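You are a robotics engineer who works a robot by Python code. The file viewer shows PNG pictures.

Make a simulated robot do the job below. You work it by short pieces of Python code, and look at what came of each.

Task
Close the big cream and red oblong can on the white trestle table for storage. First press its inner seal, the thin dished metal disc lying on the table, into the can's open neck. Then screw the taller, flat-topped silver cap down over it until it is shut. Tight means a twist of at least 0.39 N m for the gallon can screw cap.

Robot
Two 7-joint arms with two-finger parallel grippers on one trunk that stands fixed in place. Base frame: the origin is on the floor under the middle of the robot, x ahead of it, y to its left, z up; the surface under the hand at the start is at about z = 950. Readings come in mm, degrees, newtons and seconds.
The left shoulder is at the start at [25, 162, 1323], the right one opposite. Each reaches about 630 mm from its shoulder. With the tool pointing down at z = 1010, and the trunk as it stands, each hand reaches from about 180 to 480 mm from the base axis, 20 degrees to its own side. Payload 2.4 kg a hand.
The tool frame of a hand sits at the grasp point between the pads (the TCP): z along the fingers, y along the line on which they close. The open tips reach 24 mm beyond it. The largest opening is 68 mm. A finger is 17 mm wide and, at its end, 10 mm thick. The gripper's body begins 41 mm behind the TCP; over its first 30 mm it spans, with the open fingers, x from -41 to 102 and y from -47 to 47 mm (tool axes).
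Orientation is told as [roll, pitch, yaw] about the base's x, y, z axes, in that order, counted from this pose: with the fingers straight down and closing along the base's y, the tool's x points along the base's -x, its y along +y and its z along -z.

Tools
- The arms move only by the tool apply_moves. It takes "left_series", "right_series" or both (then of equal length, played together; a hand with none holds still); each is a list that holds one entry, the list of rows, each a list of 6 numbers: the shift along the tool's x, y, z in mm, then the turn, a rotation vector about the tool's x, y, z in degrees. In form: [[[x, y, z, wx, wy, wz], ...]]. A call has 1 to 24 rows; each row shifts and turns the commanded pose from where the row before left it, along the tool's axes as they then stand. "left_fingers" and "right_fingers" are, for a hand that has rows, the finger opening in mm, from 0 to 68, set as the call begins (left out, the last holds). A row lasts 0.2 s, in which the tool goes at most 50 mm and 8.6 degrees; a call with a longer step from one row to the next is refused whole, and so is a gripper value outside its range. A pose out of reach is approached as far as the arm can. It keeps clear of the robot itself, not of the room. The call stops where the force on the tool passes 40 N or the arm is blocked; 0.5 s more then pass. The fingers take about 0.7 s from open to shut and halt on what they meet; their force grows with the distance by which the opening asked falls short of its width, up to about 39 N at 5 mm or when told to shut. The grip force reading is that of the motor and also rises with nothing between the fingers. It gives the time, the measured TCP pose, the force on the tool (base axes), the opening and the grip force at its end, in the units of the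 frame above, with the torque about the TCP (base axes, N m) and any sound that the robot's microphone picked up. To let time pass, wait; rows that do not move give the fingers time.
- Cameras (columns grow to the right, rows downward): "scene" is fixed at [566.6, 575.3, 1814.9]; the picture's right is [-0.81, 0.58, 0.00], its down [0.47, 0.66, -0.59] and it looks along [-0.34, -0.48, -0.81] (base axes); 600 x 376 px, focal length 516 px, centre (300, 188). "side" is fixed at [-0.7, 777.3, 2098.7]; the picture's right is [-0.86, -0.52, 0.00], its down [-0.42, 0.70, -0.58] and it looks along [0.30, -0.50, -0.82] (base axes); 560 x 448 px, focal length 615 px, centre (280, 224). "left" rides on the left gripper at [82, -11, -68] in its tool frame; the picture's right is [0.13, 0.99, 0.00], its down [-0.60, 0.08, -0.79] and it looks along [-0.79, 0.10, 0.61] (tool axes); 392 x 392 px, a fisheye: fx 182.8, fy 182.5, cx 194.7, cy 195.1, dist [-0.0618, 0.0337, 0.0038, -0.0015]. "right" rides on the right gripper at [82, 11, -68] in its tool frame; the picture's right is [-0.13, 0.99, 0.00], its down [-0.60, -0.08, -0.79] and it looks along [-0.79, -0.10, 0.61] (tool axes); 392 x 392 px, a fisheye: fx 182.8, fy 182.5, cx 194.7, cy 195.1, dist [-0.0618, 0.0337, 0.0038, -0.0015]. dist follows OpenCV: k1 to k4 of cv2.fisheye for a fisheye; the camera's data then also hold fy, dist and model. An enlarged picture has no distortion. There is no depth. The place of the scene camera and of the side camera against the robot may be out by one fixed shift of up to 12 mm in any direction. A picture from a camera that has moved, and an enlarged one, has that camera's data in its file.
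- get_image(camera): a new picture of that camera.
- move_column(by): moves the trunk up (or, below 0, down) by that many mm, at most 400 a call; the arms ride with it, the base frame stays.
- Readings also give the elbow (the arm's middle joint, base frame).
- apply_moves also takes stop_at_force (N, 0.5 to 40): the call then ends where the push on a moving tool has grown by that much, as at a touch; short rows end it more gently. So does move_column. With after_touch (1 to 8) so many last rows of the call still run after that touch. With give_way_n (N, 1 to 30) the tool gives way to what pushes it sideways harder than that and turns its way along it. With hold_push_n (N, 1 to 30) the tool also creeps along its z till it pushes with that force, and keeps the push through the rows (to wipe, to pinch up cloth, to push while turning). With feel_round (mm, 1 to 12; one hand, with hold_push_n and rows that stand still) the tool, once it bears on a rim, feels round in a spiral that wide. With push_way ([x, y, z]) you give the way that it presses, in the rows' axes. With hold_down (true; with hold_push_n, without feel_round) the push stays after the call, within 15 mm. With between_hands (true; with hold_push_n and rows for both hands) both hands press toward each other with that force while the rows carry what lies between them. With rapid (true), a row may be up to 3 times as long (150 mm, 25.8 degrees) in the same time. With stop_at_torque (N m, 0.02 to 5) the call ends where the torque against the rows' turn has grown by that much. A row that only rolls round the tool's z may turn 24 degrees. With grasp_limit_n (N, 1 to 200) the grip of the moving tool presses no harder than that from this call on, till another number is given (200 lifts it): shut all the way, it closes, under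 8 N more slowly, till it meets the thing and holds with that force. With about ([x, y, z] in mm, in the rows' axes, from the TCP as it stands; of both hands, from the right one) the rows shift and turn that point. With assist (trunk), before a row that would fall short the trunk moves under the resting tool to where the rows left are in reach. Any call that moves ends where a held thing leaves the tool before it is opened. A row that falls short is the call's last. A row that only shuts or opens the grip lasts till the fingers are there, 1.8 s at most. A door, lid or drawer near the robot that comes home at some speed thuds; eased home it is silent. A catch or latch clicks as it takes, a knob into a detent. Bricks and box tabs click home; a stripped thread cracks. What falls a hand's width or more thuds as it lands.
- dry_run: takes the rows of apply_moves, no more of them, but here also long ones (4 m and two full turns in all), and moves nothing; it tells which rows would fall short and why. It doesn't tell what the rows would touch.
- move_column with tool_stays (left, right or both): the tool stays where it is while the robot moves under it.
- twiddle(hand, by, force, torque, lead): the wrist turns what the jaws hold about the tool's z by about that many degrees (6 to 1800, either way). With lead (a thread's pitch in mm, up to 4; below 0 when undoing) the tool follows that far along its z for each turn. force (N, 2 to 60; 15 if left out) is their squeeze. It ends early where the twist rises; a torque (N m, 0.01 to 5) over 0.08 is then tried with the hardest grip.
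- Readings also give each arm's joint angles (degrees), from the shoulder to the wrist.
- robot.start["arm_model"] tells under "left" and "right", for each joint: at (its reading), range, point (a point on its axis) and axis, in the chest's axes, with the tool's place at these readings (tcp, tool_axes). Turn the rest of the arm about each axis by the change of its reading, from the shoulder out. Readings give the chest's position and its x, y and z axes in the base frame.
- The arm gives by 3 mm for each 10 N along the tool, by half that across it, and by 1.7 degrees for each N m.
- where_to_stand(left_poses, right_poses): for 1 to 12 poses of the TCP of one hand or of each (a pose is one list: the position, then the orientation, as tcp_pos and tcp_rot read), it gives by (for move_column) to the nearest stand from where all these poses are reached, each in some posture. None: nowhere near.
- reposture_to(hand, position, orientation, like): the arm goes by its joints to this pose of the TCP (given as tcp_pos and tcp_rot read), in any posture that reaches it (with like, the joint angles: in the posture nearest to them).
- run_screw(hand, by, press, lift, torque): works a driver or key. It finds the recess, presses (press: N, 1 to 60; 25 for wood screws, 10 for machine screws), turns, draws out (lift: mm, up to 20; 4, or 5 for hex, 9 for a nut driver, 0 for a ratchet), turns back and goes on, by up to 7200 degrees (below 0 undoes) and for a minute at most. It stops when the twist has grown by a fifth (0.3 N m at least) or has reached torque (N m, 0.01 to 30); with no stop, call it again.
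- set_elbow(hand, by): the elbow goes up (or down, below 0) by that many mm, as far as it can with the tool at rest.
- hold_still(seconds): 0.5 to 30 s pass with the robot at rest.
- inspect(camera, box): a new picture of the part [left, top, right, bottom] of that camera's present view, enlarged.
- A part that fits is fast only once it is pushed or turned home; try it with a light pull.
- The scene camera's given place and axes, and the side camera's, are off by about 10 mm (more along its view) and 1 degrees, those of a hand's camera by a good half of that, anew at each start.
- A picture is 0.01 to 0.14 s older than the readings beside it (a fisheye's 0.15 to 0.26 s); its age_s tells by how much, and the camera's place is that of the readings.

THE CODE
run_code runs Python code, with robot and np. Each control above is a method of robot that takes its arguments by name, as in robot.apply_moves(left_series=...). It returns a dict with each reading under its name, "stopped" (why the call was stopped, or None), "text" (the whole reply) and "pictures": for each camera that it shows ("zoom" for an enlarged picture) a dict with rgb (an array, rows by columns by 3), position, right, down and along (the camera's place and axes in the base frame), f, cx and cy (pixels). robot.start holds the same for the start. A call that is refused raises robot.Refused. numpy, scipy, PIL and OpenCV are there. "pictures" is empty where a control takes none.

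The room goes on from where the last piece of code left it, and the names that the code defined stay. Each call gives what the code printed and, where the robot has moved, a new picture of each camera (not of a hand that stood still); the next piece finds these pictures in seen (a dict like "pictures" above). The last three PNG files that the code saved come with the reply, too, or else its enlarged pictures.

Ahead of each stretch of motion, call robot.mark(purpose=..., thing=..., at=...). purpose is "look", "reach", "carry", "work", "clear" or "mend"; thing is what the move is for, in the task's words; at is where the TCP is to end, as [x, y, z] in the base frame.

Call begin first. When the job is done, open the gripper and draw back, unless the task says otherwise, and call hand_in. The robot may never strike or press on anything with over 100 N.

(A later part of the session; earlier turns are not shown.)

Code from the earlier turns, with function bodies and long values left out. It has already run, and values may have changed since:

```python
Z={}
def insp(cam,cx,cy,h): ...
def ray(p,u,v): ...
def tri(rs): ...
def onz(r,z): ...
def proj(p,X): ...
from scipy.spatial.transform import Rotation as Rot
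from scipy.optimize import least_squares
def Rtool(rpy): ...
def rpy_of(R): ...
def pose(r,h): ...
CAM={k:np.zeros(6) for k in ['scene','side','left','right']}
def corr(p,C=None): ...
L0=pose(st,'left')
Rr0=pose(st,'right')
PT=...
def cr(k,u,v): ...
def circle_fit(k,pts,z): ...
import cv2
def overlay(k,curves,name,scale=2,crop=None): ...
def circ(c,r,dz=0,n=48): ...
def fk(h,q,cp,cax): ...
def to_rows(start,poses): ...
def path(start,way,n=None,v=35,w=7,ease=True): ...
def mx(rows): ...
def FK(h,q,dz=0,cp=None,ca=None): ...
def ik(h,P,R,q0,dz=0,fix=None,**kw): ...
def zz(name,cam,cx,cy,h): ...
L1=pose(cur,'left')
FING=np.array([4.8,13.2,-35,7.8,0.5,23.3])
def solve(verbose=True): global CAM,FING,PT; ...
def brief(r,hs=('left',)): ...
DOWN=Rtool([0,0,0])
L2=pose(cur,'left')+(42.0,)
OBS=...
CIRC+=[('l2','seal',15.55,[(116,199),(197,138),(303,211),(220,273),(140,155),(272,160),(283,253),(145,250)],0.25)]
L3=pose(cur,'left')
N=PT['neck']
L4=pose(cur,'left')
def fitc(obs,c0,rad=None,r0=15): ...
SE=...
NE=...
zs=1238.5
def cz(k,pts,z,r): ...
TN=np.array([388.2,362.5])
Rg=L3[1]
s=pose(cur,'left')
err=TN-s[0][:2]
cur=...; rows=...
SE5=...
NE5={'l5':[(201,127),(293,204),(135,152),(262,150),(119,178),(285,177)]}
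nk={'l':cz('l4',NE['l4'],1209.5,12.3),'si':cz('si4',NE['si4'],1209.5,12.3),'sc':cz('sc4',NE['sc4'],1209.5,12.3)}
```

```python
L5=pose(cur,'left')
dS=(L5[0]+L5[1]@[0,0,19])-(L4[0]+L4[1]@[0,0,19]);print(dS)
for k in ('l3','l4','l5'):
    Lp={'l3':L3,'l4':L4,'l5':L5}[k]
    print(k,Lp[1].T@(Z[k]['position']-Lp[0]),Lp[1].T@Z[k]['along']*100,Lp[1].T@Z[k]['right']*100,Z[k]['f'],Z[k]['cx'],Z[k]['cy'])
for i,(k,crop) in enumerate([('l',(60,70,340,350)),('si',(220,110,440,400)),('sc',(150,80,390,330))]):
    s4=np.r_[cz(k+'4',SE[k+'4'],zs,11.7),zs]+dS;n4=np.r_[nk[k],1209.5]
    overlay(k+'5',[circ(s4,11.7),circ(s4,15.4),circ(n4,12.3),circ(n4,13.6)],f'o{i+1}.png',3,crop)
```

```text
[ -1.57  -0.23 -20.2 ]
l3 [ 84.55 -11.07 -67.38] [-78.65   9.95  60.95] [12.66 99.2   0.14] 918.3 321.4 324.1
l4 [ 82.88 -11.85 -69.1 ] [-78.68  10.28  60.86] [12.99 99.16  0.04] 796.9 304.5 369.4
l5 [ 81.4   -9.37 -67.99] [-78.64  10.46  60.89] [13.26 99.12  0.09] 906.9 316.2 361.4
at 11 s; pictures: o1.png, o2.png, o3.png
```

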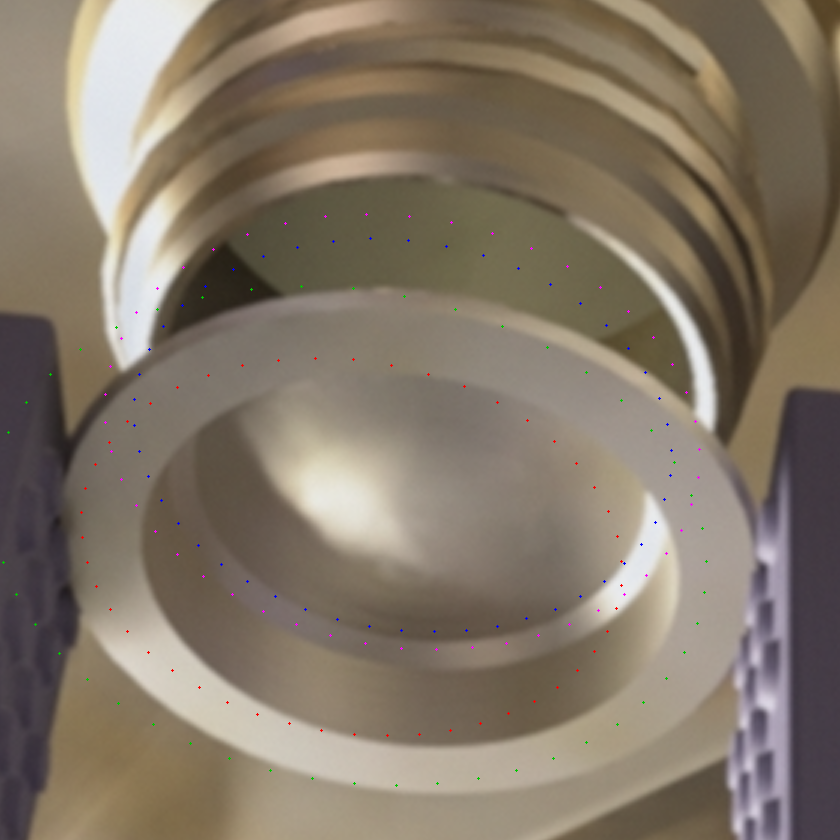

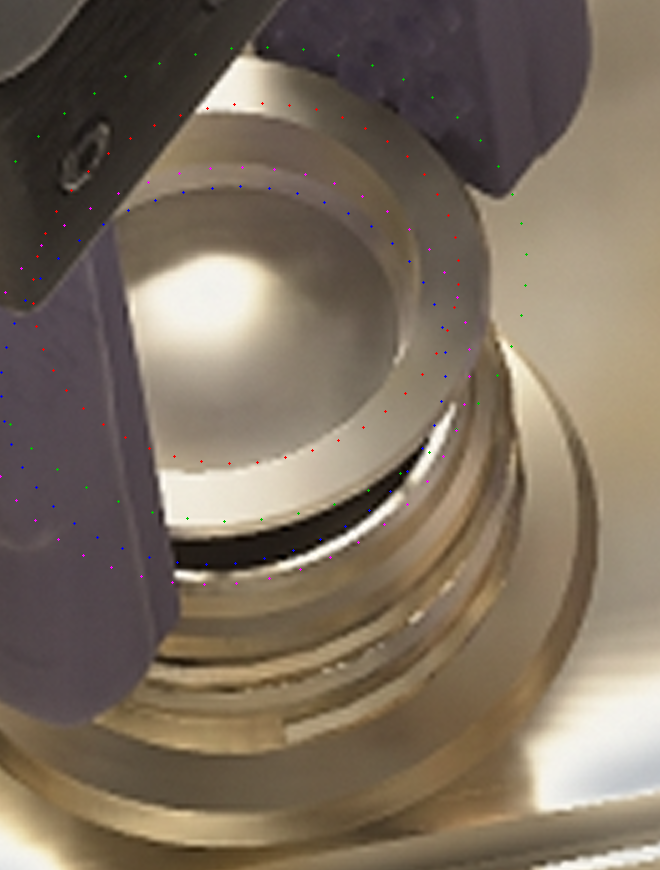

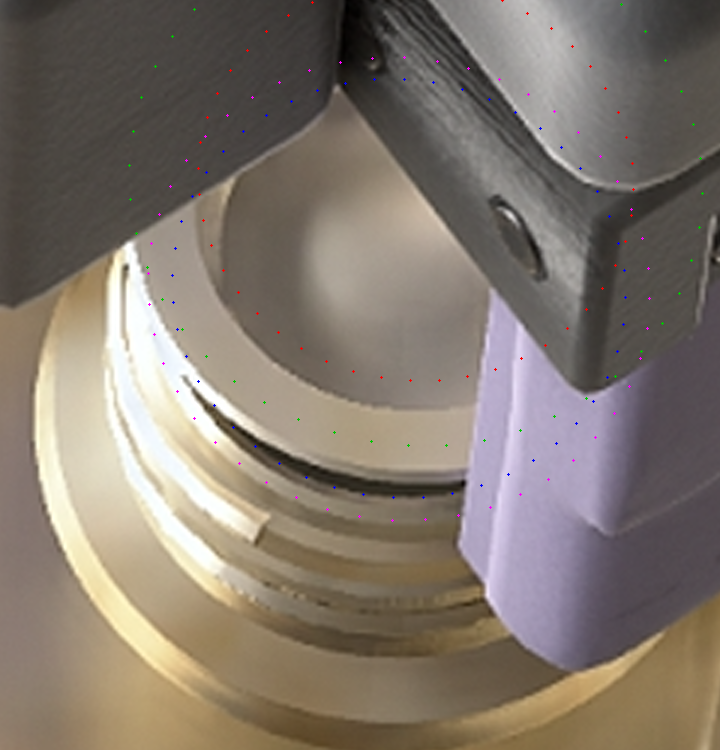

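```python
zz('si5b','side',208,250,26);zz('sc5b','scene',330,285,30)
def match(ka,kb,box,rng=110):
    A=cv2.cvtColor(np.ascontiguousarray(Z[ka]['rgb']),cv2.COLOR_RGB2GRAY).astype(np.float32);B=cv2.cvtColor(np.ascontiguousarray(Z[kb]['rgb']),cv2.COLOR_RGB2GRAY).astype(np.float32)
    x0,y0,x1,y1=box;T=A[y0:y1,x0:x1]
    m=cv2.matchTemplate(B,T,cv2.TM_CCOEFF_NORMED)
    mask=np.full_like(m,-1);ys=slice(max(1,y0-rng),min(m.shape[0]-1,y0+rng));xs=slice(max(1,x0-rng),min(m.shape[1]-1,x0+rng));mask[ys,xs]=m[ys,xs]
    y,x=np.unravel_index(mask.argmax(),m.shape)
    dx=(m[y,x-1]-m[y,x+1])/(2*(m[y,x-1]-2*m[y,x]+m[y,x+1]));dy=(m[y-1,x]-m[y+1,x])/(2*(m[y-1,x]-2*m[y,x]+m[y+1,x]))
    return np.array([x+dx-x0,y+dy-y0]),float(m[y,x])
def shift3(ms,X):
    def f(d): return np.concatenate([proj(corr(Z[k]),X+d)-proj(corr(Z[k]),X)-m for k,m in ms])
    s=least_squares(f,[0,0,0.]);return s.x,s.fun
m1=match('si4','si5b',(290,140,355,215));m1b=match('si4','si5b',(225,75,305,170))
m2=match('sc4','sc5b',(225,125,300,195));m2b=match('sc4','sc5b',(280,115,380,225))
print(m1,m1b,m2,m2b)
print(shift3([('si4',m1[0]),('sc4',m2[0])],np.array([388,361,1238.5])))
print(shift3([('si4',m1b[0]),('sc4',m2b[0])],np.array([388,385,1300])))
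```

```text
(array([ 4.72, 62.02]), 0.9881389141082764) (array([12.47, 64.2 ]), 0.885382890701294) (array([ 3.81, 50.85]), 0.9102288484573364) (array([ 4.97, 54.05]), 0.932282567024231)
(array([ -0.31,   2.2 , -19.26]), array([-0.35,  0.48, -0.25, -0.56]))
(array([ -1.1 ,   1.78, -18.72]), array([-1.64,  2.24, -1.13, -2.49]))
at 11 s; pictures: 087_zoom.png, 088_zoom.png
```

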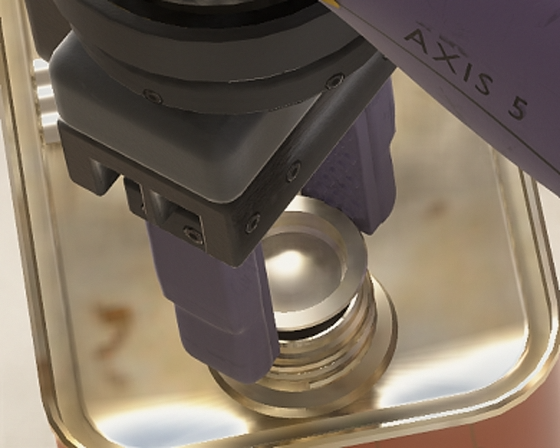

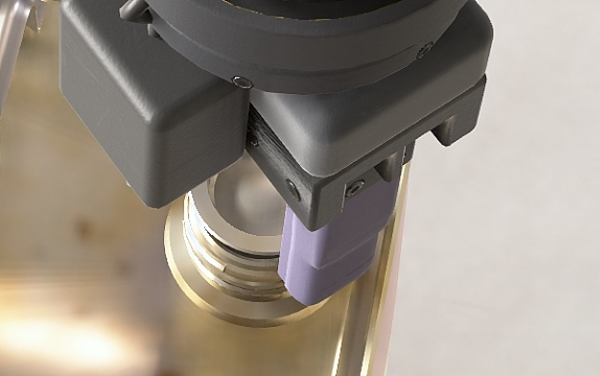

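```python
rows=[[0,-0.3,1.5,0,0,0]]+[[0,0,1.0,0,0,0]]*8
cur=robot.apply_moves(left_series=[rows],stop_at_force=5);brief(cur)
zz('l6','left',173,165,36);zz('si6','side',208,250,26);zz('sc6','scene',330,285,30)
m1=match('si5b','si6',(295,202,360,277));m2=match('sc5b','sc6',(229,176,304,246))
print(m1,m2,shift3([('si4',m1[0]),('sc4',m2[0])],np.array([388,361,1219])))
```

```text
t 13.3 stopped stopped in row 9 (left hand): the force on the tool changed by as much as was asked; the commanded pose now lies on the row's line, as far along as the tool got
left [387.7, 360.8, 1231.3] [-0.1, -0.4, -0.2] F [0.7, 0.6, -0.3] T [-0.02, -0.02, 0.02] w 29.6 13.8 q [108.8, 60.6, -98.7, 67.7, 95.3, -98.7, 6.6] el [160.4, 358.0, 1362.5]
   left joints allow a turn about the tool's z of: [170.0, -160.0]
   chest position: [12.4, 2.3, 1323.4]
   stopped in row 9 (left hand): the force on the tool changed by as much as was asked; the commanded pose now lies on the row's line, as far along as the tool got
(array([ 5.27, 16.85]), 0.9866986274719238) (array([-4.22, 13.95]), 0.9554234743118286) (array([ 0.16, -0.75, -7.45]), array([-0.21,  0.29, -0.15, -0.33]))
at 13 s; pictures: scene, left, side, 090_zoom.png, 091_zoom.png, 092_zoom.png
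```

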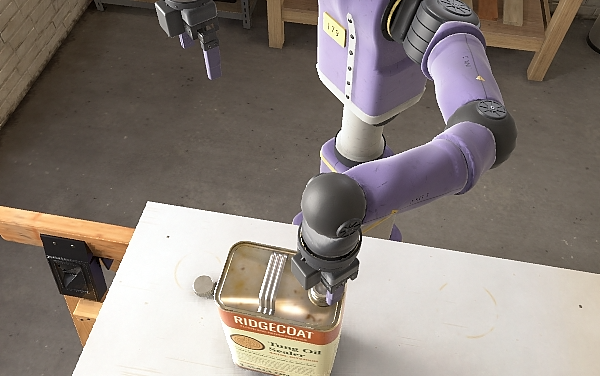

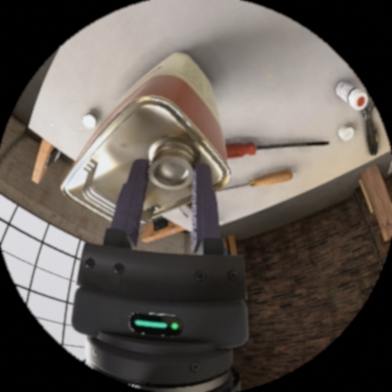

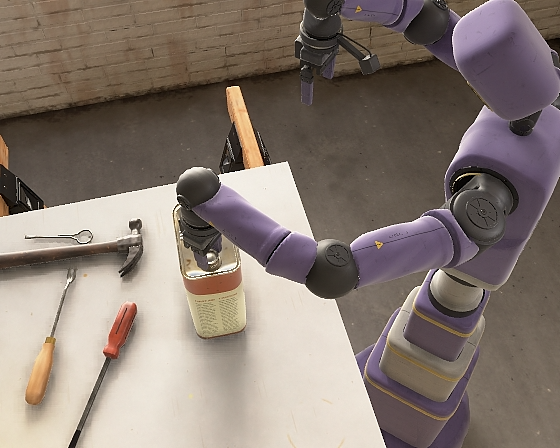

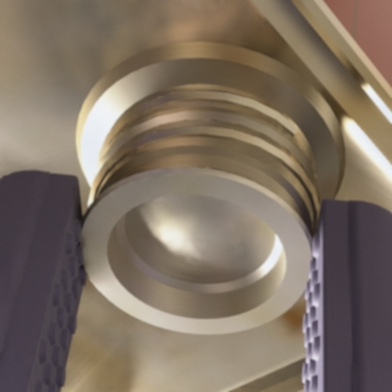

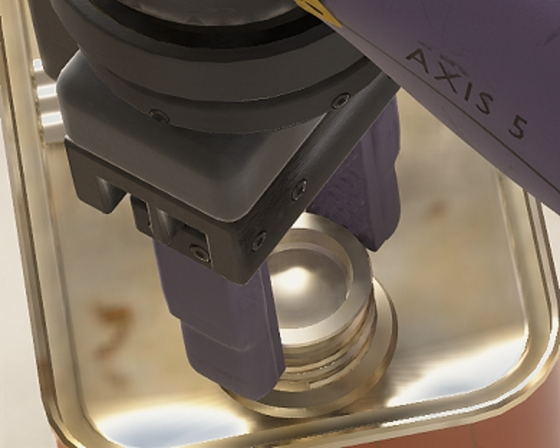

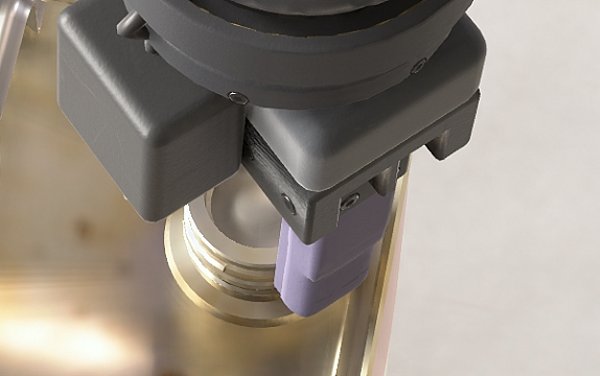

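```python
robot.mark(purpose='work',thing='inner seal',at=[388,362,1233])
Z0=[0,0,0,0,0,0]
cur=robot.apply_moves(left_series=[[Z0,Z0,Z0,[0,0,-4,0,0,0],[0,0,-4,0,0,0]]],left_fingers=37);brief(cur)
zz('l7','left',173,160,36);zz('si7','side',208,250,26);zz('sc7','scene',330,285,30)
m1=match('si6','si7',(300,235,365,300),30);m2=match('sc6','sc7',(215,215,275,262),30)
print(m1,m2,shift3([('si4',m1[0]),('sc4',m2[0])],np.array([388,361,1212])))
```

```text
t 15.3 stopped None
left [387.5, 362.1, 1237.1] [-0.2, -0.3, -0.1] F [-0.3, 0.0, 0.1] T [0.01, -0.02, -0.01] w 36.8 0.1 q [109.5, 59.9, -98.3, 66.3, 95.3, -100.0, 6.0] el [162.8, 355.7, 1366.2]
   left joints allow a turn about the tool's z of: [170.0, -160.0]
   chest position: [12.2, 1.9, 1323.4]
(array([-1.1 ,  1.43]), 0.8575016260147095) (array([1.04, 1.87]), 0.9657490253448486) (array([ 0.03,  0.38, -0.08]), array([-0.11,  0.14, -0.08, -0.17]))
at 15 s; pictures: scene, left, side, 095_zoom.png, 096_zoom.png, 097_zoom.png
```

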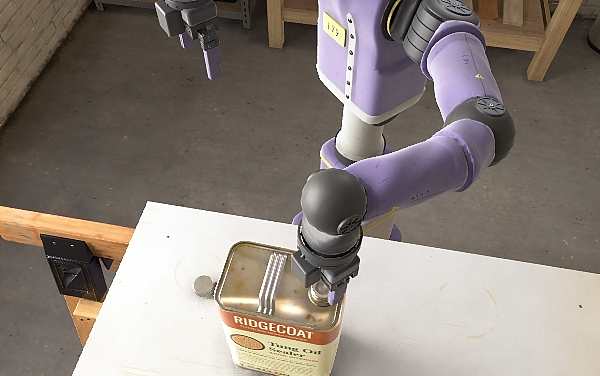

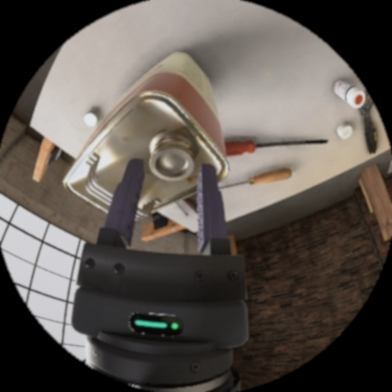

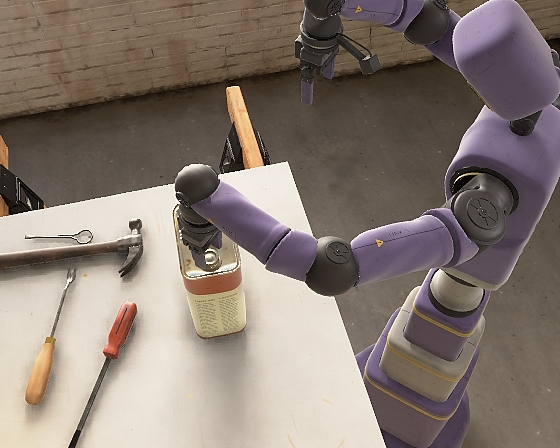

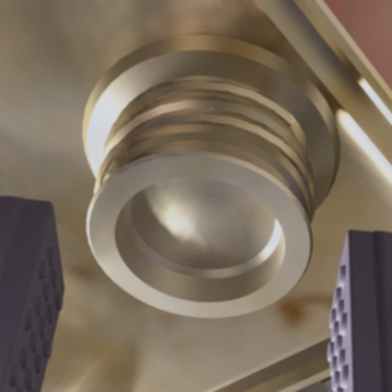

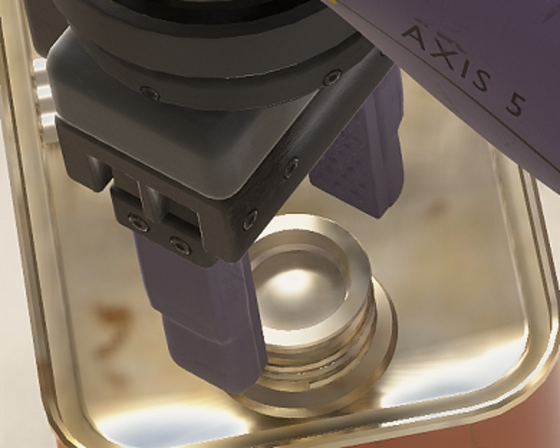

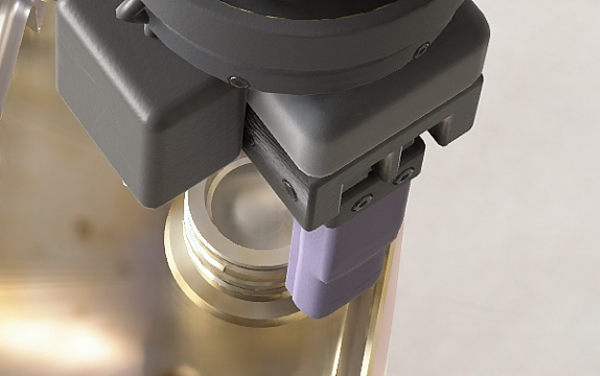

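```python
cur=robot.apply_moves(left_series=[[[0,0.2,0,0,0,0],Z0]],left_fingers=17);brief(cur)
if cur['left_gripper_width']<20:
    cur=robot.apply_moves(left_series=[[Z0]*6],hold_push_n=30);brief(cur)
zz('l8','left',173,160,36);zz('si8','side',208,250,26);zz('sc8','scene',330,285,30)
m1=match('si7','si8',(300,270,365,335),30);m2=match('sc7','sc8',(215,215,265,262),30)
print(m1,m2,shift3([('si4',m1[0]),('sc4',m2[0])],np.array([388,361,1212])))
```

```text
t 16.7 stopped None
left [386.0, 361.7, 1238.1] [-0.4, 0.1, -0.2] F [-0.3, 1.6, 1.2] T [-0.03, 0.01, -0.02] w 16.4 0.1 q [109.5, 60.0, -98.2, 66.0, 95.4, -100.3, 5.7] el [162.8, 355.7, 1366.2]
   left joints allow a turn about the tool's z of: [170.0, -160.0]
   chest position: [12.1, 1.9, 1323.4]
t 18.3 stopped None
left [385.9, 361.5, 1234.4] [-0.2, -0.4, -0.2] F [-1.6, 3.4, 28.9] T [0.16, 0.07, 0.0] w 16.4 0.0 q [108.2, 59.4, -98.0, 64.8, 95.0, -99.2, 5.1] el [160.9, 356.8, 1359.5]
   left joints allow a turn about the tool's z of: [170.0, -160.0]
   chest position: [8.0, 0.3, 1323.1]
   heard: snap
(array([-1.89,  6.7 ]), 0.5778078436851501) (array([-1.85,  1.84]), 0.9348057508468628) (array([ 0.17,  0.11, -1.65]), array([ 1.62, -2.2 ,  1.15,  2.54]))
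at 18 s; pictures: scene, left, side, 101_zoom.png, 102_zoom.png, 103_zoom.png
```

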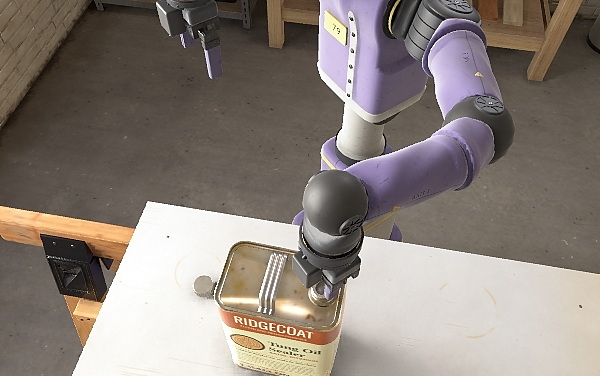

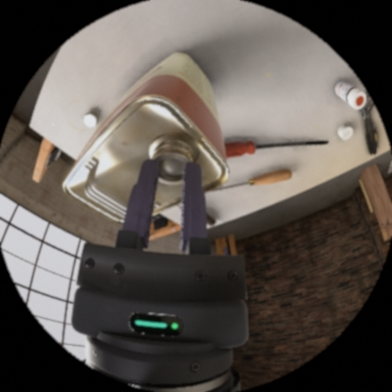

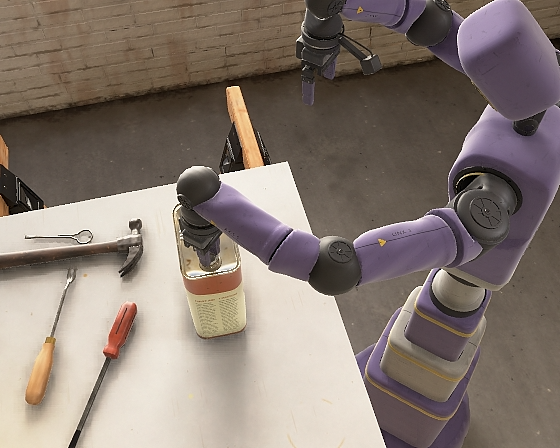

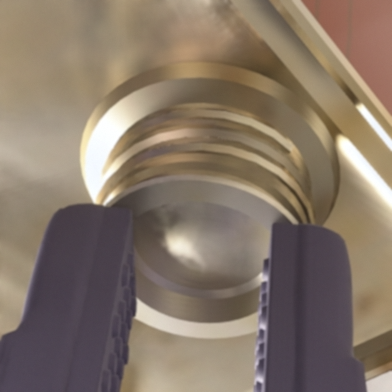

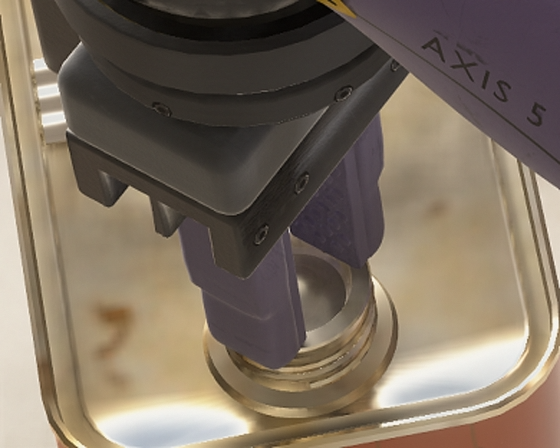

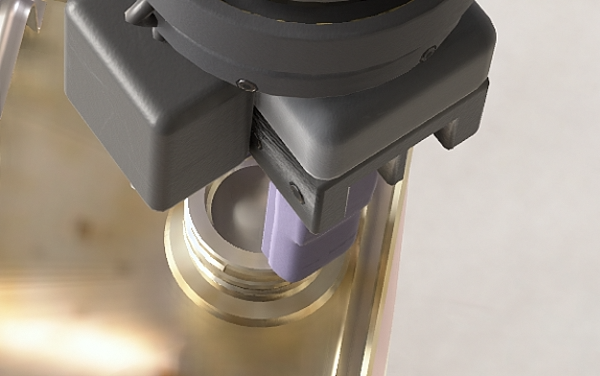

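```python
rim=np.array([onz(cr('sc_can',*p),1194)[:2] for p in [(205,30),(445,76),(480,115),(463,235),(415,274),(150,214),(120,175),(160,58),(178,36)]]);print(rim)
print('table edge',onz(cr('0_scene',148,202),950),onz(cr('0_scene',599,272),950))
print('handle',tri([cr('sc_can',293,66),cr('si_can',318,85)]),tri([cr('sc_can',265,190),cr('si_can',210,101)]))
s=(np.array([387.5,362,1234.]),Rtool([-0.2,-0.25,-0.2]))
T6=Rtool([0,-5,0])
ps=path(s,[([387,358,1256],DOWN),([400,300,1275],Rtool([0,-1,0])),([440,205,1265],Rtool([0,-3.5,0])),([478,148,1225],T6)],v=36)
rows=to_rows(s,ps);print(np.array([p for p,_ in ps]),mx(rows))
print(robot.dry_run(left_series=[rows])['text'])
for tilt in (0,1,2,3):
    print(tilt,robot.where_to_stand(left_poses=[[487.4-18*np.sin(np.radians(tilt)),148,976.5,0,-tilt,0]])['text'])
```

```text
[[431.77 239.22]
 [345.7  330.51]
 [344.42 357.71]
 [389.04 402.41]
 [418.7  404.84]
 [504.88 310.3 ]
 [506.93 284.89]
 [459.08 240.32]
 [445.04 234.42]]
table edge [491.3  -82.73 950.  ] [-132.32  534.93  950.  ]
handle (array([ 410.08,  288.19, 1211.25]), [2.1, 2.1]) (array([ 457.22,  336.02, 1216.68]), [3.5, 3.5])
[[ 387.04  360.36 1248.76]
 [ 388.45  348.27 1263.94]
 [ 396.4   313.4  1273.96]
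 [ 405.89  281.51 1274.56]
 [ 418.08  250.4  1272.11]
 [ 431.94  220.59 1267.94]
 [ 446.18  193.94 1261.49]
 [ 461.52  169.82 1246.12]
 [ 472.95  154.3  1231.63]
 [ 478.    148.   1225.  ]] (10, np.float64(37.14328179979428), np.float64(0.7879670512469078))
every row is in reach
0 by: None
1 by: -200.0
2 by: -200.0
3 by: -200.0
at 18 s; pictures: scene, side
```

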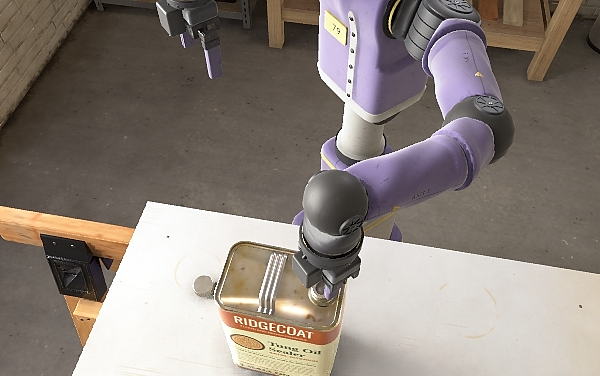

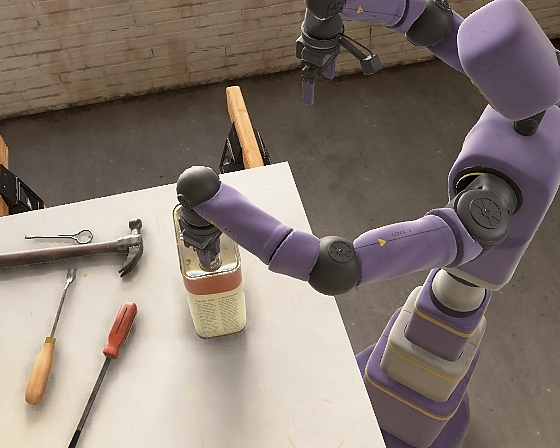

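```python
ps=[(np.array([387.5,362,1248.]),DOWN),(np.array([388.,352,1266.]),DOWN)]+ps[2:]
rows=to_rows(s,ps);print(mx(rows))
robot.mark(purpose='reach',thing='silver cap',at=[486,148,977])
cur=robot.apply_moves(left_series=[rows]);brief(cur,('left','right'))
p=robot.inspect(camera='scene',box=[290,260,350,320])['pictures']['zoom'];Z['sc9']=dict(p,cam='scene')
zz('si9','side',210,259,28);
```

```text
(10, np.float64(40.2972683995773), np.float64(0.7923548628586479))
t 21.1 stopped None
left [480.3, 147.5, 1216.1] [0.0, -4.9, 0.1] F [-0.1, 0.9, 0.0] T [-0.01, 0.01, 0.0] w 16.4 0.0 q [101.6, 22.3, -95.5, 51.1, 95.9, -90.4, 28.6] el [252.8, 228.4, 1362.3]
right [366.3, 31.9, 1360.1] [-0.2, 0.1, 0.0] F [-0.2, 0.4, 0.5] T [-0.01, -0.04, 0.02] w 68.1 0.0 q [115.9, -2.0, -75.0, 52.3, -77.8, 115.5, -119.7] el [240.5, -128.2, 1427.9]
   left joints allow a turn about the tool's z of: [200.0, -140.0]
   chest position: [13.2, 0.3, 1323.7]
at 21 s; pictures: scene, left, side, 112_zoom.png, 113_zoom.png
```

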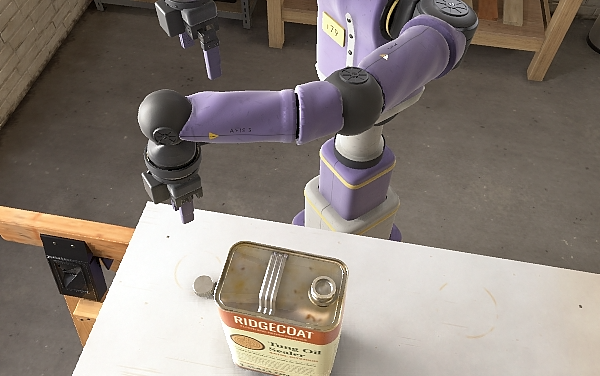

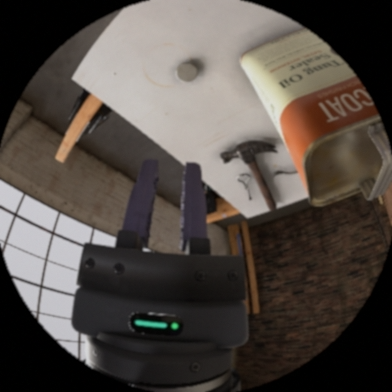

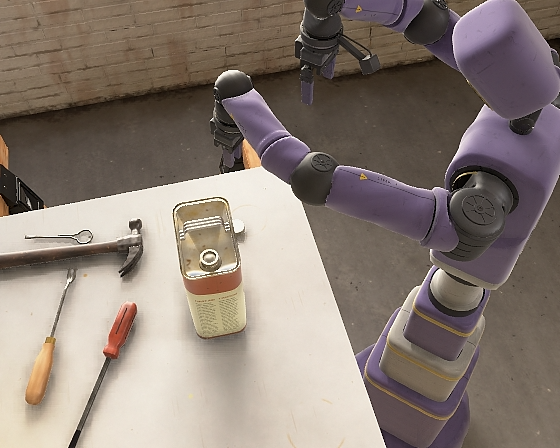

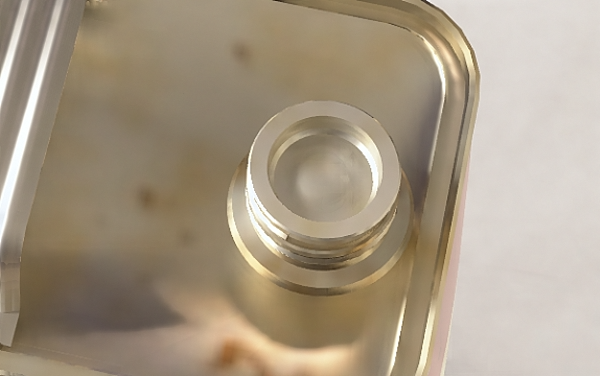

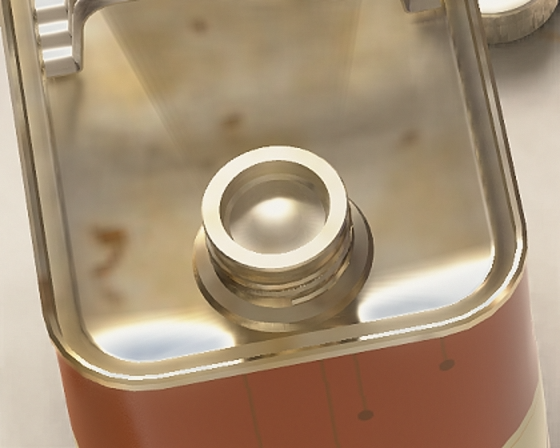

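```python
print('seal top - neck top',tri([cr('sc9',324,169.5),cr('si9',275.5,207)])[0]-tri([cr('sc_neck',323.5,172.5),cr('si_neck',276.5,209.5)])[0])
L9=pose(cur,'left');zz('l9','left',188,70,20)
cur=robot.move_column(by=-183);brief(cur,('left','right'));print(cur['chest axes'])
L10=pose(cur,'left')
zz('l10','left',176,128,32);zz('sc10','scene',200,272,30);zz('si10','side',236,215,26);
```

```text
seal top - neck top [-0.04  0.1   1.32]
t 23.8 stopped None
left [476.7, 147.2, 1032.3] [0.0, -4.9, 0.1] F [0.2, -0.1, -0.6] T [0.0, -0.02, -0.01] w 16.4 0.1 q [86.2, 22.9, -54.0, 62.9, 63.2, -110.0, 31.2] el [269.2, 235.6, 1121.1]
right [364.2, 29.9, 1175.9] [-0.1, 0.0, 0.1] F [0.0, 0.0, -0.5] T [-0.05, -0.02, 0.0] w 68.1 0.1 q [119.7, 0.8, -74.4, 60.0, -75.0, 115.2, -114.0] el [258.0, -137.0, 1244.2]
   chest position: [28.6, 1.1, 1140.1]
[[0.9959, -0.0001, -0.0907], [0.0, 1.0, -0.001], [0.0907, 0.001, 0.9959]]
at 24 s; pictures: scene, right, left, side, 117_zoom.png, 118_zoom.png, 119_zoom.png
```

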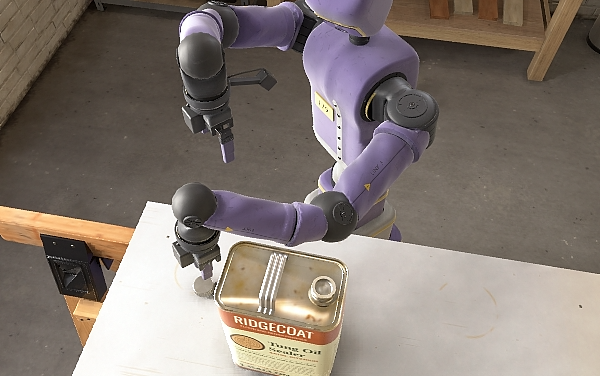

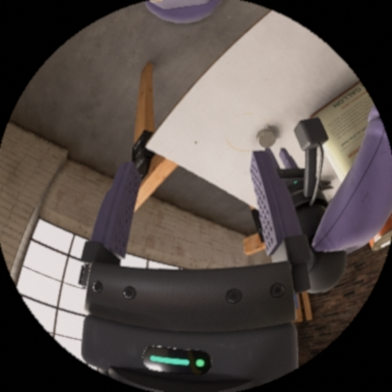

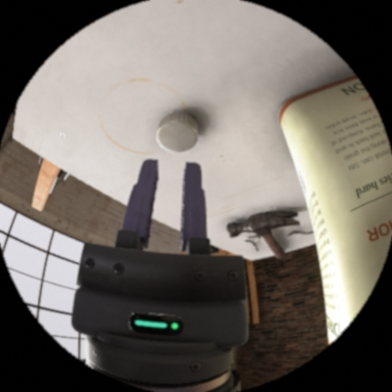

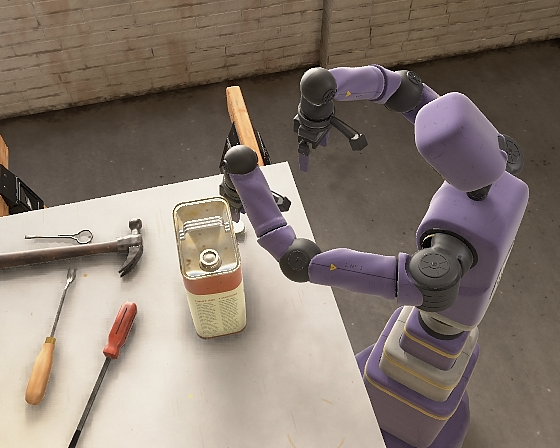

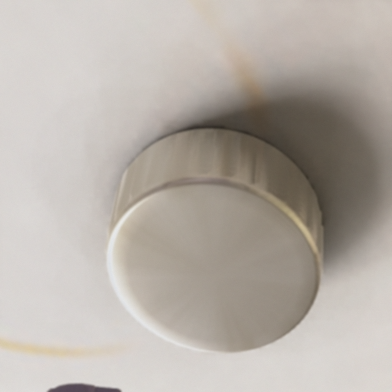

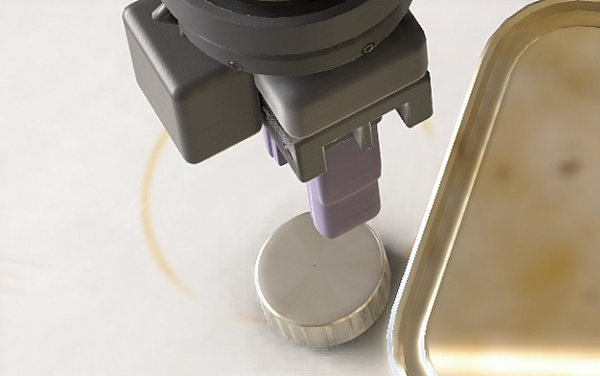

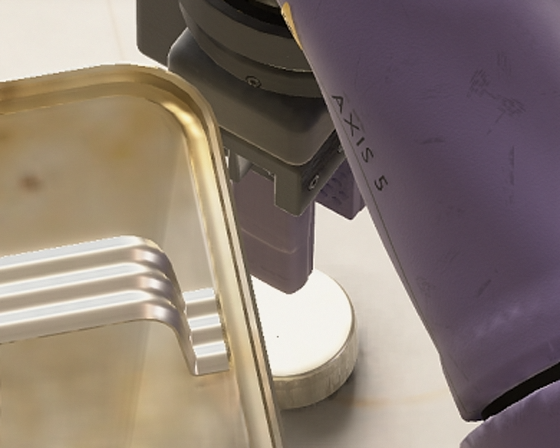

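```python
NOM=np.array([82,-11,-68.])
POS={'0':(L0,['l_neck','l_seal','l_can','0_left']),'1':(L1,['l1','l1a','l1b']),'2':(L2,['l2']),'3':(L3,['l3']),'4':(L4,['l4']),'5':(L5,['l5']),'9':(L9,['l9']),'10':(L10,['l10']),'R0':(Rr0,[])}
print(np.mean([L[1].T@(Z[k[0]]['position']-L[0]) for L,k in POS.values() if k],0))
Mn=Rot.from_matrix([L[1].T@np.array([Z[k[0]]['right'],Z[k[0]]['down'],Z[k[0]]['along']]).T for L,k in POS.values() if k]).mean().as_matrix();print(Mn.T*100)
PIC2POS={p:n for n,(L,ks) in POS.items() for p in ks}
def posname(tp):
    for n,(L,k) in POS.items():
        if L[0] is tp[0]: return n
PT['sealH']=np.array([0,0,19.]);PT['capb']=PT['cap']+[0,0,-13]
CIRC2=[(a,b,c,d,e,None,0.) for a,b,c,d,e in CIRC]
CIRC2+=[(k,'neck',12.25,NE[k],0.25,None,0.) for k in NE]+[('l5','neck',12.25,NE5['l5'],0.3,None,0.)]
CIRC2+=[(k,'sealH',11.7,SE[k],0.25,'4',0.) for k in SE]+[(k,'sealH',11.7,SE5[k],0.3,'5',0.) for k in ('l5','si5')]
CIRC2+=[('l10','cap',18.3,[(107,258),(321,272),(225,352),(135,320),(292,330)],0.25,None,-0.7),('l10','cap',18.3,[(207,127),(150,146),(275,150),(310,186)],0.25,None,None)]
del PT['capb']
HE=CAM['left'].copy();DP={n:np.zeros(3) for n in POS}
def handpic(k,HE_,p,R):
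    q=dict(Z[k]);q['position']=p+R@(NOM+Mn@HE_[:3]);q['right'],q['down'],q['along']=(R@Mn@Rot.from_rotvec(np.radians(HE_[3:])).as_matrix()).T;return q
def solve2():
    global CAM,PT,FING,DP
    names=list(PT);cams=list(CAM);pn=list(POS)
    def unpack(x):
        C={k:x[6*i:6*i+6] for i,k in enumerate(cams)};o=33+3*len(names)
        return C,x[24:27],x[27:33],{n:x[33+3*i:36+3*i] for i,n in enumerate(names)},{n:x[o+3*i:o+3*i+3] for i,n in enumerate(pn)}
    def res(x,show=False):
        C,sh,fg,P,D=unpack(x);r=[];cc={}
        def G(pic):
            if pic not in cc:
                if pic in PIC2POS:
                    n=PIC2POS[pic];cc[pic]=handpic(pic,C['left'],POS[n][0][0]+D[n],POS[n][0][1])
                else: cc[pic]=corr(Z[pic],C)
            return cc[pic]
        for pic,n,u,v,s,tp in OBS:
            if tp is None: X=P[n]
            else:
                hw=(tp[2] if len(tp)>2 else 68)/2;sg=-1 if n.endswith('-') else 1
                loc={'sA':[-fg[0],hw+fg[1],fg[2]],'sB':[fg[0],hw+fg[1],fg[2]],'tip':[0,hw+9.3,23.],'pN':[fg[3],hw+fg[4],fg[5]],'pF':[-fg[3],hw+fg[4],fg[5]]}[n.rstrip('-')]
                X=tp[0]+D[posname(tp)]+tp[1]@(np.array(loc)*[1,sg,1])
            e=proj(G(pic),X)-[u,v]
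            if show and np.abs(e).max()>1.3*s: print(pic,n,e)
            r+=list(e/s)
        for pic,n,rad,pts,s,ps_,dz in CIRC2:
            X=P[n] if ps_ is None else POS[ps_][0][0]+D[ps_]+POS[ps_][0][1]@P[n]
            z=P['sp1'][2] if dz is None else X[2]+dz
            e=np.array([np.linalg.norm((onz(ray(G(pic),*p),z)-X)[:2])-rad for p in pts])
            if show: print(pic,n,e)
            r+=list(e/s)
        for n,(L,ks) in POS.items():
            r+=list(D[n]/0.8)
            if ks: r+=list((L[0]+D[n]+L[1]@NOM-Z[ks[0]]['position'])/0.9)
        for k in ['scene','side']:
            p=Z['0_'+k];M=np.array([p['right'],p['down'],p['along']]).T
            r+=list((C[k][:3]-M.T@sh)/[7,7,11])+list(C[k][3:]/0.7)
        r+=list(sh/5)
        for k in ['left','right']: r+=list(C[k][:3]/10)+list(C[k][3:]/0.5)
        r+=[(P['sp1'][2]-P['tc'][2])/0.5,(P['sp2'][2]-P['tc'][2])/0.5,(P['sp1'][2]-950)/8,(fg[3]-8)/1,(fg[4]-.4)/.4,(fg[5]-23.6)/.5]
        return np.array(r)
    x0=np.r_[np.concatenate([CAM[k] for k in cams]),0,0,0,FING,np.concatenate([PT[n] for n in names]),np.concatenate([DP.get(n,np.zeros(3)) for n in pn])]
    s=least_squares(res,x0,loss='soft_l1',f_scale=2)
    CAM,sh,FING,PT,DP=unpack(s.x)
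    sd=np.sqrt(np.diag(np.linalg.inv(s.jac.T@s.jac)));res(s.x,True)
    print(CAM,sh,FING,s.cost,DP)
    for i,n in enumerate(names): print(n,PT[n],sd[33+3*i:36+3*i])
solve2()
print('true tcp',L10[0]+DP['10'])
```

```text
[ 82.57 -10.76 -67.96]
[[ 12.95  99.16  -0.03]
 [-60.45   7.87 -79.27]
 [-78.6   10.28  60.96]]
si1 tip [ 1.67 -4.42]
l1 sp2 [-0.15  2.87]
l2 pN- [3.04 0.78]
l1 seal [ 0.15  0.14  0.1   0.06 -0.17 -0.08  0.05 -0.03]
l2 seal [-0.25  0.11 -0.13  0.06  0.01  0.05  0.03 -0.03]
l4 neck [-0.13 -0.33 -0.27 -0.31 -0.35  0.06  0.08]
si4 neck [ 0.05 -0.17 -0.37 -0.28  0.44]
sc4 neck [-0.26 -0.01  0.18 -0.16]
l5 neck [ 1.4   0.16  0.22  0.89 -0.25  0.4 ]
l4 sealH [ 0.2  -0.12 -0.03  0.2   0.05  0.07  0.05 -0.2 ]
si4 sealH [-0.11  0.35 -0.6  -0.39 -0.17]
sc4 sealH [ 0.27 -0.22  0.11 -0.56]
l5 sealH [ 0.24 -0.11 -0.31  0.11 -0.07  0.14 -0.22  0.01]
si5 sealH [ 0.64 -0.46  0.39 -0.34  0.83]
l10 cap [-0.1   0.2  -0.15  0.26  0.03]
l10 cap [ 0.23  0.   -0.29 -0.02]
{'scene': array([-8.82,  4.17, -6.33, -0.09, -0.29, -0.98]), 'side': array([-3.28, -1.  ,  4.74, -0.31,  0.23,  0.25]), 'left': array([16.25, -3.95, -0.07,  0.19, -0.28,  0.13]), 'right': array([-0.28, -4.47, 15.5 , -0.2 , -0.16, -0.19])} [ 3.6  -0.3  -0.46] [  4.81  14.01 -35.09   7.9    0.4   22.96] 64.83810605414644 {'0': array([0.15, 0.03, 0.15]), '1': array([ 0.24,  0.4 , -0.21]), '2': array([-0.61, -0.47, -0.27]), '3': array([-1.08, -0.03, -0.28]), '4': array([-1.21, -1.13, -0.19]), '5': array([0.71, 0.58, 0.68]), '9': array([-0.09,  0.5 , -0.15]), '10': array([-0.31,  0.72, -0.25]), 'R0': array([0.1 , 0.2 , 0.65])}
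neck [ 388.3   361.61 1208.6 ] [0.38 0.35 0.67]
seal [283.45 424.53 955.98] [0.56 0.42 0.76]
cap [487.38 148.42 964.59] [0.76 0.54 0.78]
sp1 [300.35 410.05 950.55] [0.6  0.48 0.88]
sp2 [265.04 429.29 950.36] [0.59 0.46 0.86]
sp3 [ 416.79  339.25 1191.32] [0.62 0.79 1.5 ]
tc [490.34 -82.38 950.45] [1.74 1.87 0.9 ]
sealH [-1.24  0.08 18.96] [0.44 0.15 0.64]
true tcp [ 476.39  147.92 1032.05]
at 24 s; pictures: none, as the robot has not moved
```

```python
s=(L10[0]+DP['10'],L10[1]);G=np.array([487.4,148.4,976.5])
fr=[.08,.25,.45,.65,.82,.94,1];fx=[.15,.42,.7,.9,1,1,1]
ps=[(np.r_[s[0][:2]+(G-s[0])[:2]*b,s[0][2]+(G[2]-s[0][2])*a],Rtool([0,-4.9*(1-b),0])) for a,b in zip(fr,fx)]
rows=to_rows(s,ps)
d=robot.dry_run(left_series=[rows])['text'];print(d)
if 'every row' in d:
    cur=robot.apply_moves(left_series=[rows],left_fingers=50);brief(cur)
    zz('l11','left',172,175,45);zz('sc11','scene',200,272,30)
```

```text
every row is in reach
t 25.7 stopped None
left [488.9, 147.5, 975.1] [-0.2, -0.2, 0.2] F [-0.1, -0.1, 0.5] T [0.0, 0.0, -0.02] w 49.7 0.1 q [83.1, 17.7, -56.3, 48.4, 60.8, -103.2, 23.8] el [274.5, 212.8, 1105.7]
   left joints allow a turn about the tool's z of: [190.0, -160.0]
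   chest position: [28.9, 1.2, 1140.0]
at 26 s; pictures: scene, left, side, 123_zoom.png, 124_zoom.png
```

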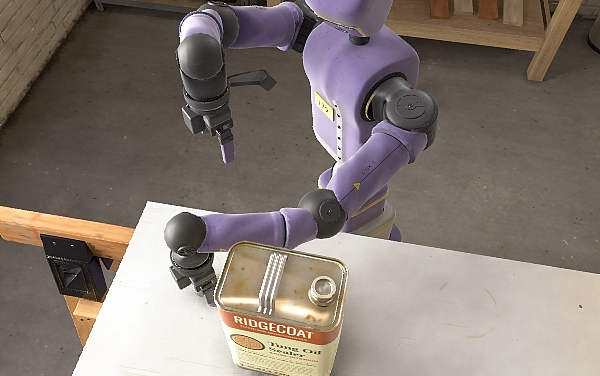

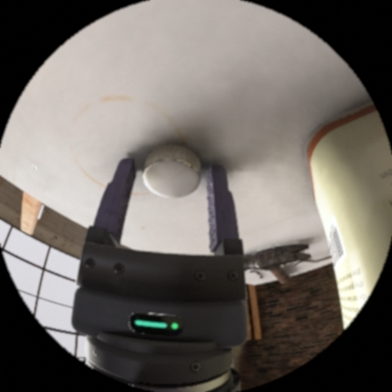

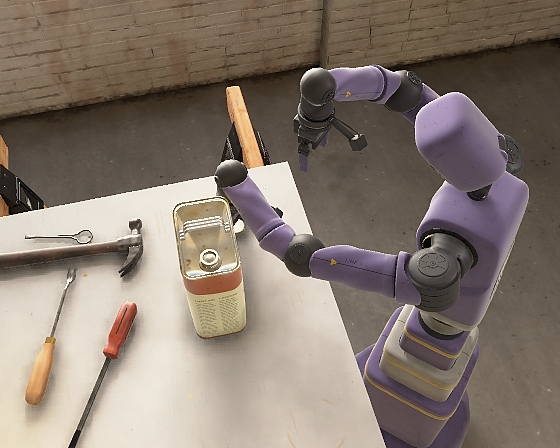

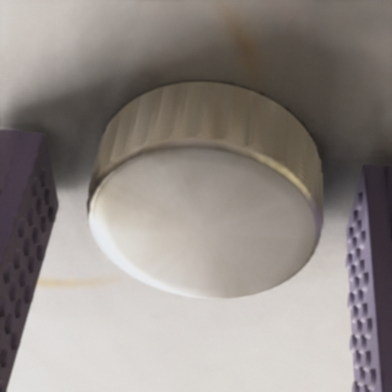

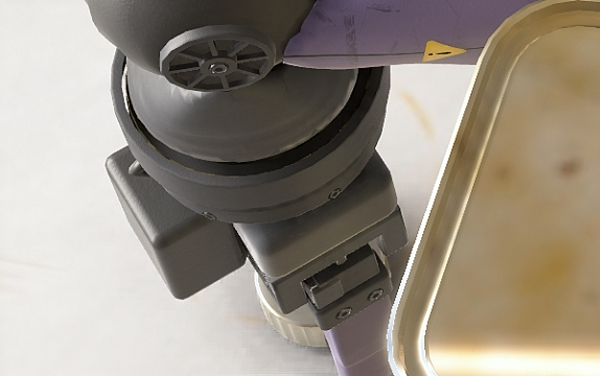

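```python
L11=pose(cur,'left')+(49.7,);POS['11']=(L11,['l11']);PIC2POS['l11']='11'
OBS+=[('sc11','sA',345,313,2,L11),('sc11','sB',376,296,2,L11),('l11','pN-',45,132,2,L11),('l11','pN',362,165,2,L11)]
CIRC2=[c for c in CIRC2 if not(c[0]=='l5' and c[1]=='neck')]
CIRC2+=[('l11','cap',18.3,[(87,208),(323,222),(220,298),(120,268),(288,279)],0.25,None,-0.7),('l11','cap',18.3,[(200,80),(135,98),(268,98),(305,131),(110,124)],0.25,None,None)]
import io,contextlib
with contextlib.redirect_stdout(io.StringIO()) as f: solve2()
print('\n'.join(l for l in f.getvalue().split('\n') if l.startswith(('l11','sc11','cap','neck','sealH'))))
t=L11[0]+DP['11'];print(t,L11[1].T@(PT['cap']-t))
```

```text
l11 cap [-0.1   0.33 -0.03 -0.   -0.16]
l11 cap [ 0.13 -0.04 -0.09 -0.3  -0.15]
neck [ 388.49  361.7  1209.05] [0.35 0.36 0.68]
cap [487.32 148.63 964.57] [0.58 0.43 0.7 ]
sealH [-1.4   0.04 18.98] [0.42 0.14 0.64]
[488.55 148.06 975.58] [ 1.26  0.62 10.99]
at 26 s; pictures: none, as the robot has not moved
```

```python
cur=robot.apply_moves(left_series=[[[1.2,0.5,-0.3,0,0,0],Z0,Z0,Z0]],left_fingers=0,grasp_limit_n=45);brief(cur,('left','right'))
zz('l12','left',172,175,45);zz('sc12','scene',200,272,30)
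L12=pose(cur,'left')
print(match('l11','l12',(100,70,320,200),30),match('sc11','sc12',(300,255,385,330),30))
qr=np.array(cur['right_joint angles'])
nrm=np.array([0.728,0.686,0]);yawc=np.degrees(np.arctan2(nrm[1],nrm[0]))
for dz in (0,40):
 for pit in (-55,-65,-80):
  for roll in (0,90,-90):
    R=Rtool([0,pit,yawc])@Rot.from_euler('z',roll,degrees=True).as_matrix();P=np.array([422,250,1160])-24*R[:,2]
    q,e=ik('right',P,R,np.array([80,-10,-60,60,-70,40,-90.+roll]),dz)
    print(dz,pit,roll,q,round(e,1),FK('right',q,dz)[2][3],FK('right',q,dz)[2][5])
```

```text
t 26.5 stopped None
left [488.3, 148.7, 976.1] [-0.2, -0.1, 0.1] F [-0.2, 0.1, 0.1] T [0.01, -0.01, -0.02] w 36.1 38.8 q [82.7, 18.4, -56.1, 49.9, 61.0, -103.7, 24.4] el [270.8, 216.9, 1102.0]
right [365.6, 31.3, 1177.1] [-0.1, 0.1, 0.0] F [0.5, -0.3, -0.4] T [-0.04, -0.02, 0.01] w 68.1 0.0 q [119.7, 0.7, -74.4, 60.0, -75.0, 115.1, -114.0] el [258.0, -137.0, 1244.2]
   left joints allow a turn about the tool's z of: [190.0, -160.0]
   chest position: [28.9, 1.1, 1140.0]
(array([-4.09,  8.32]), 0.9207698106765747) (array([12.78,  4.12]), 0.5517589449882507)
0 -55 0 [  91.43  -16.   -104.13   66.85 -135.17   41.41 -112.35] 0.0 [ 253.49  -67.01 1315.97] [ 308.72  143.22 1269.04]
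0 -55 90 [  91.43  -16.01 -104.14   66.84 -135.16   41.41  -22.34] 0.0 [ 253.47  -66.95 1315.99] [ 308.68  143.27 1269.06]
0 -55 -90 [ 109.34  -23.   -128.37   69.63 -132.61   26.22 -172.  ] 5.8 [ 237.26  -45.01 1372.09] [ 306.53  137.42 1265.48]
0 -65 0 [  81.46  -11.76  -98.73   72.88 -160.4    43.52 -103.63] 0.0 [ 255.45  -83.24 1278.85] [ 296.65  131.86 1240.35]
0 -65 90 [  81.47  -11.77  -98.74   72.88 -160.4    43.53  -13.62] 0.0 [ 255.44  -83.18 1278.88] [ 296.61  131.92 1240.37]
0 -65 -90 [  95.26  -15.94 -115.73   72.87 -157.35   38.   -172.  ] 0.0 [ 254.3   -68.96 1325.94] [ 296.67  131.88 1240.4 ]
0 -80 0 [  39.71  -15.25  -50.47   71.7  -164.     27.95 -172.  ] 30.4 [ 183.87  -74.94 1155.47] [ 315.27   99.81 1195.99]
0 -80 90 [  28.33  -23.    -37.8    72.98 -164.     26.67 -103.97] 23.8 [ 146.42  -49.13 1140.61] [ 304.85  100.83 1183.71]
0 -80 -90 [ 102.26  -23.   -127.65   73.85 -164.     43.93 -148.97] 31.5 [ 241.77  -44.82 1346.48] [ 281.74  138.25 1226.76]
40 -55 0 [  84.27  -17.12 -106.     62.89 -142.38   38.93 -110.51] 0.0 [ 249.22  -62.88 1327.63] [ 308.72  143.22 1269.04]
40 -55 90 [  84.28  -17.13 -106.     62.89 -142.37   38.93  -20.5 ] 0.0 [ 249.2   -62.82 1327.65] [ 308.68  143.28 1269.06]
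40 -55 -90 [  99.35  -23.   -128.1    65.42 -140.81   28.04 -172.  ] 5.2 [ 242.83  -44.94 1375.54] [ 306.95  137.82 1266.3 ]
40 -65 0 [  94.83  -21.91 -128.4    67.59 -164.     34.45  -65.05] 0.9 [ 245.41  -49.09 1358.8 ] [ 296.65  132.52 1241.15]
40 -65 90 [  94.83  -21.92 -128.4    67.59 -164.     34.45   24.96] 0.8 [ 245.38  -49.04 1358.81] [ 296.61  132.57 1241.16]
40 -65 -90 [  94.8   -21.88 -128.34   67.59 -164.     34.45 -155.13] 0.8 [ 245.45  -49.18 1358.72] [ 296.69  132.51 1241.2 ]
40 -80 0 [  37.98  -15.24  -52.79   63.52 -164.     18.3  -172.  ] 30.1 [ 178.04  -74.34 1190.56] [ 315.13  100.69 1194.75]
40 -80 90 [  25.85  -23.    -38.18   65.99 -164.     18.01 -106.34] 18.6 [ 138.33  -49.01 1175.75] [ 299.18  104.25 1184.98]
40 -80 -90 [  94.03  -23.   -127.14   68.11 -164.     41.43 -155.43] 42.4 [ 243.08  -44.69 1356.15] [ 286.17  140.13 1240.25]
at 27 s; pictures: scene, left, side, 127_zoom.png, 128_zoom.png
```

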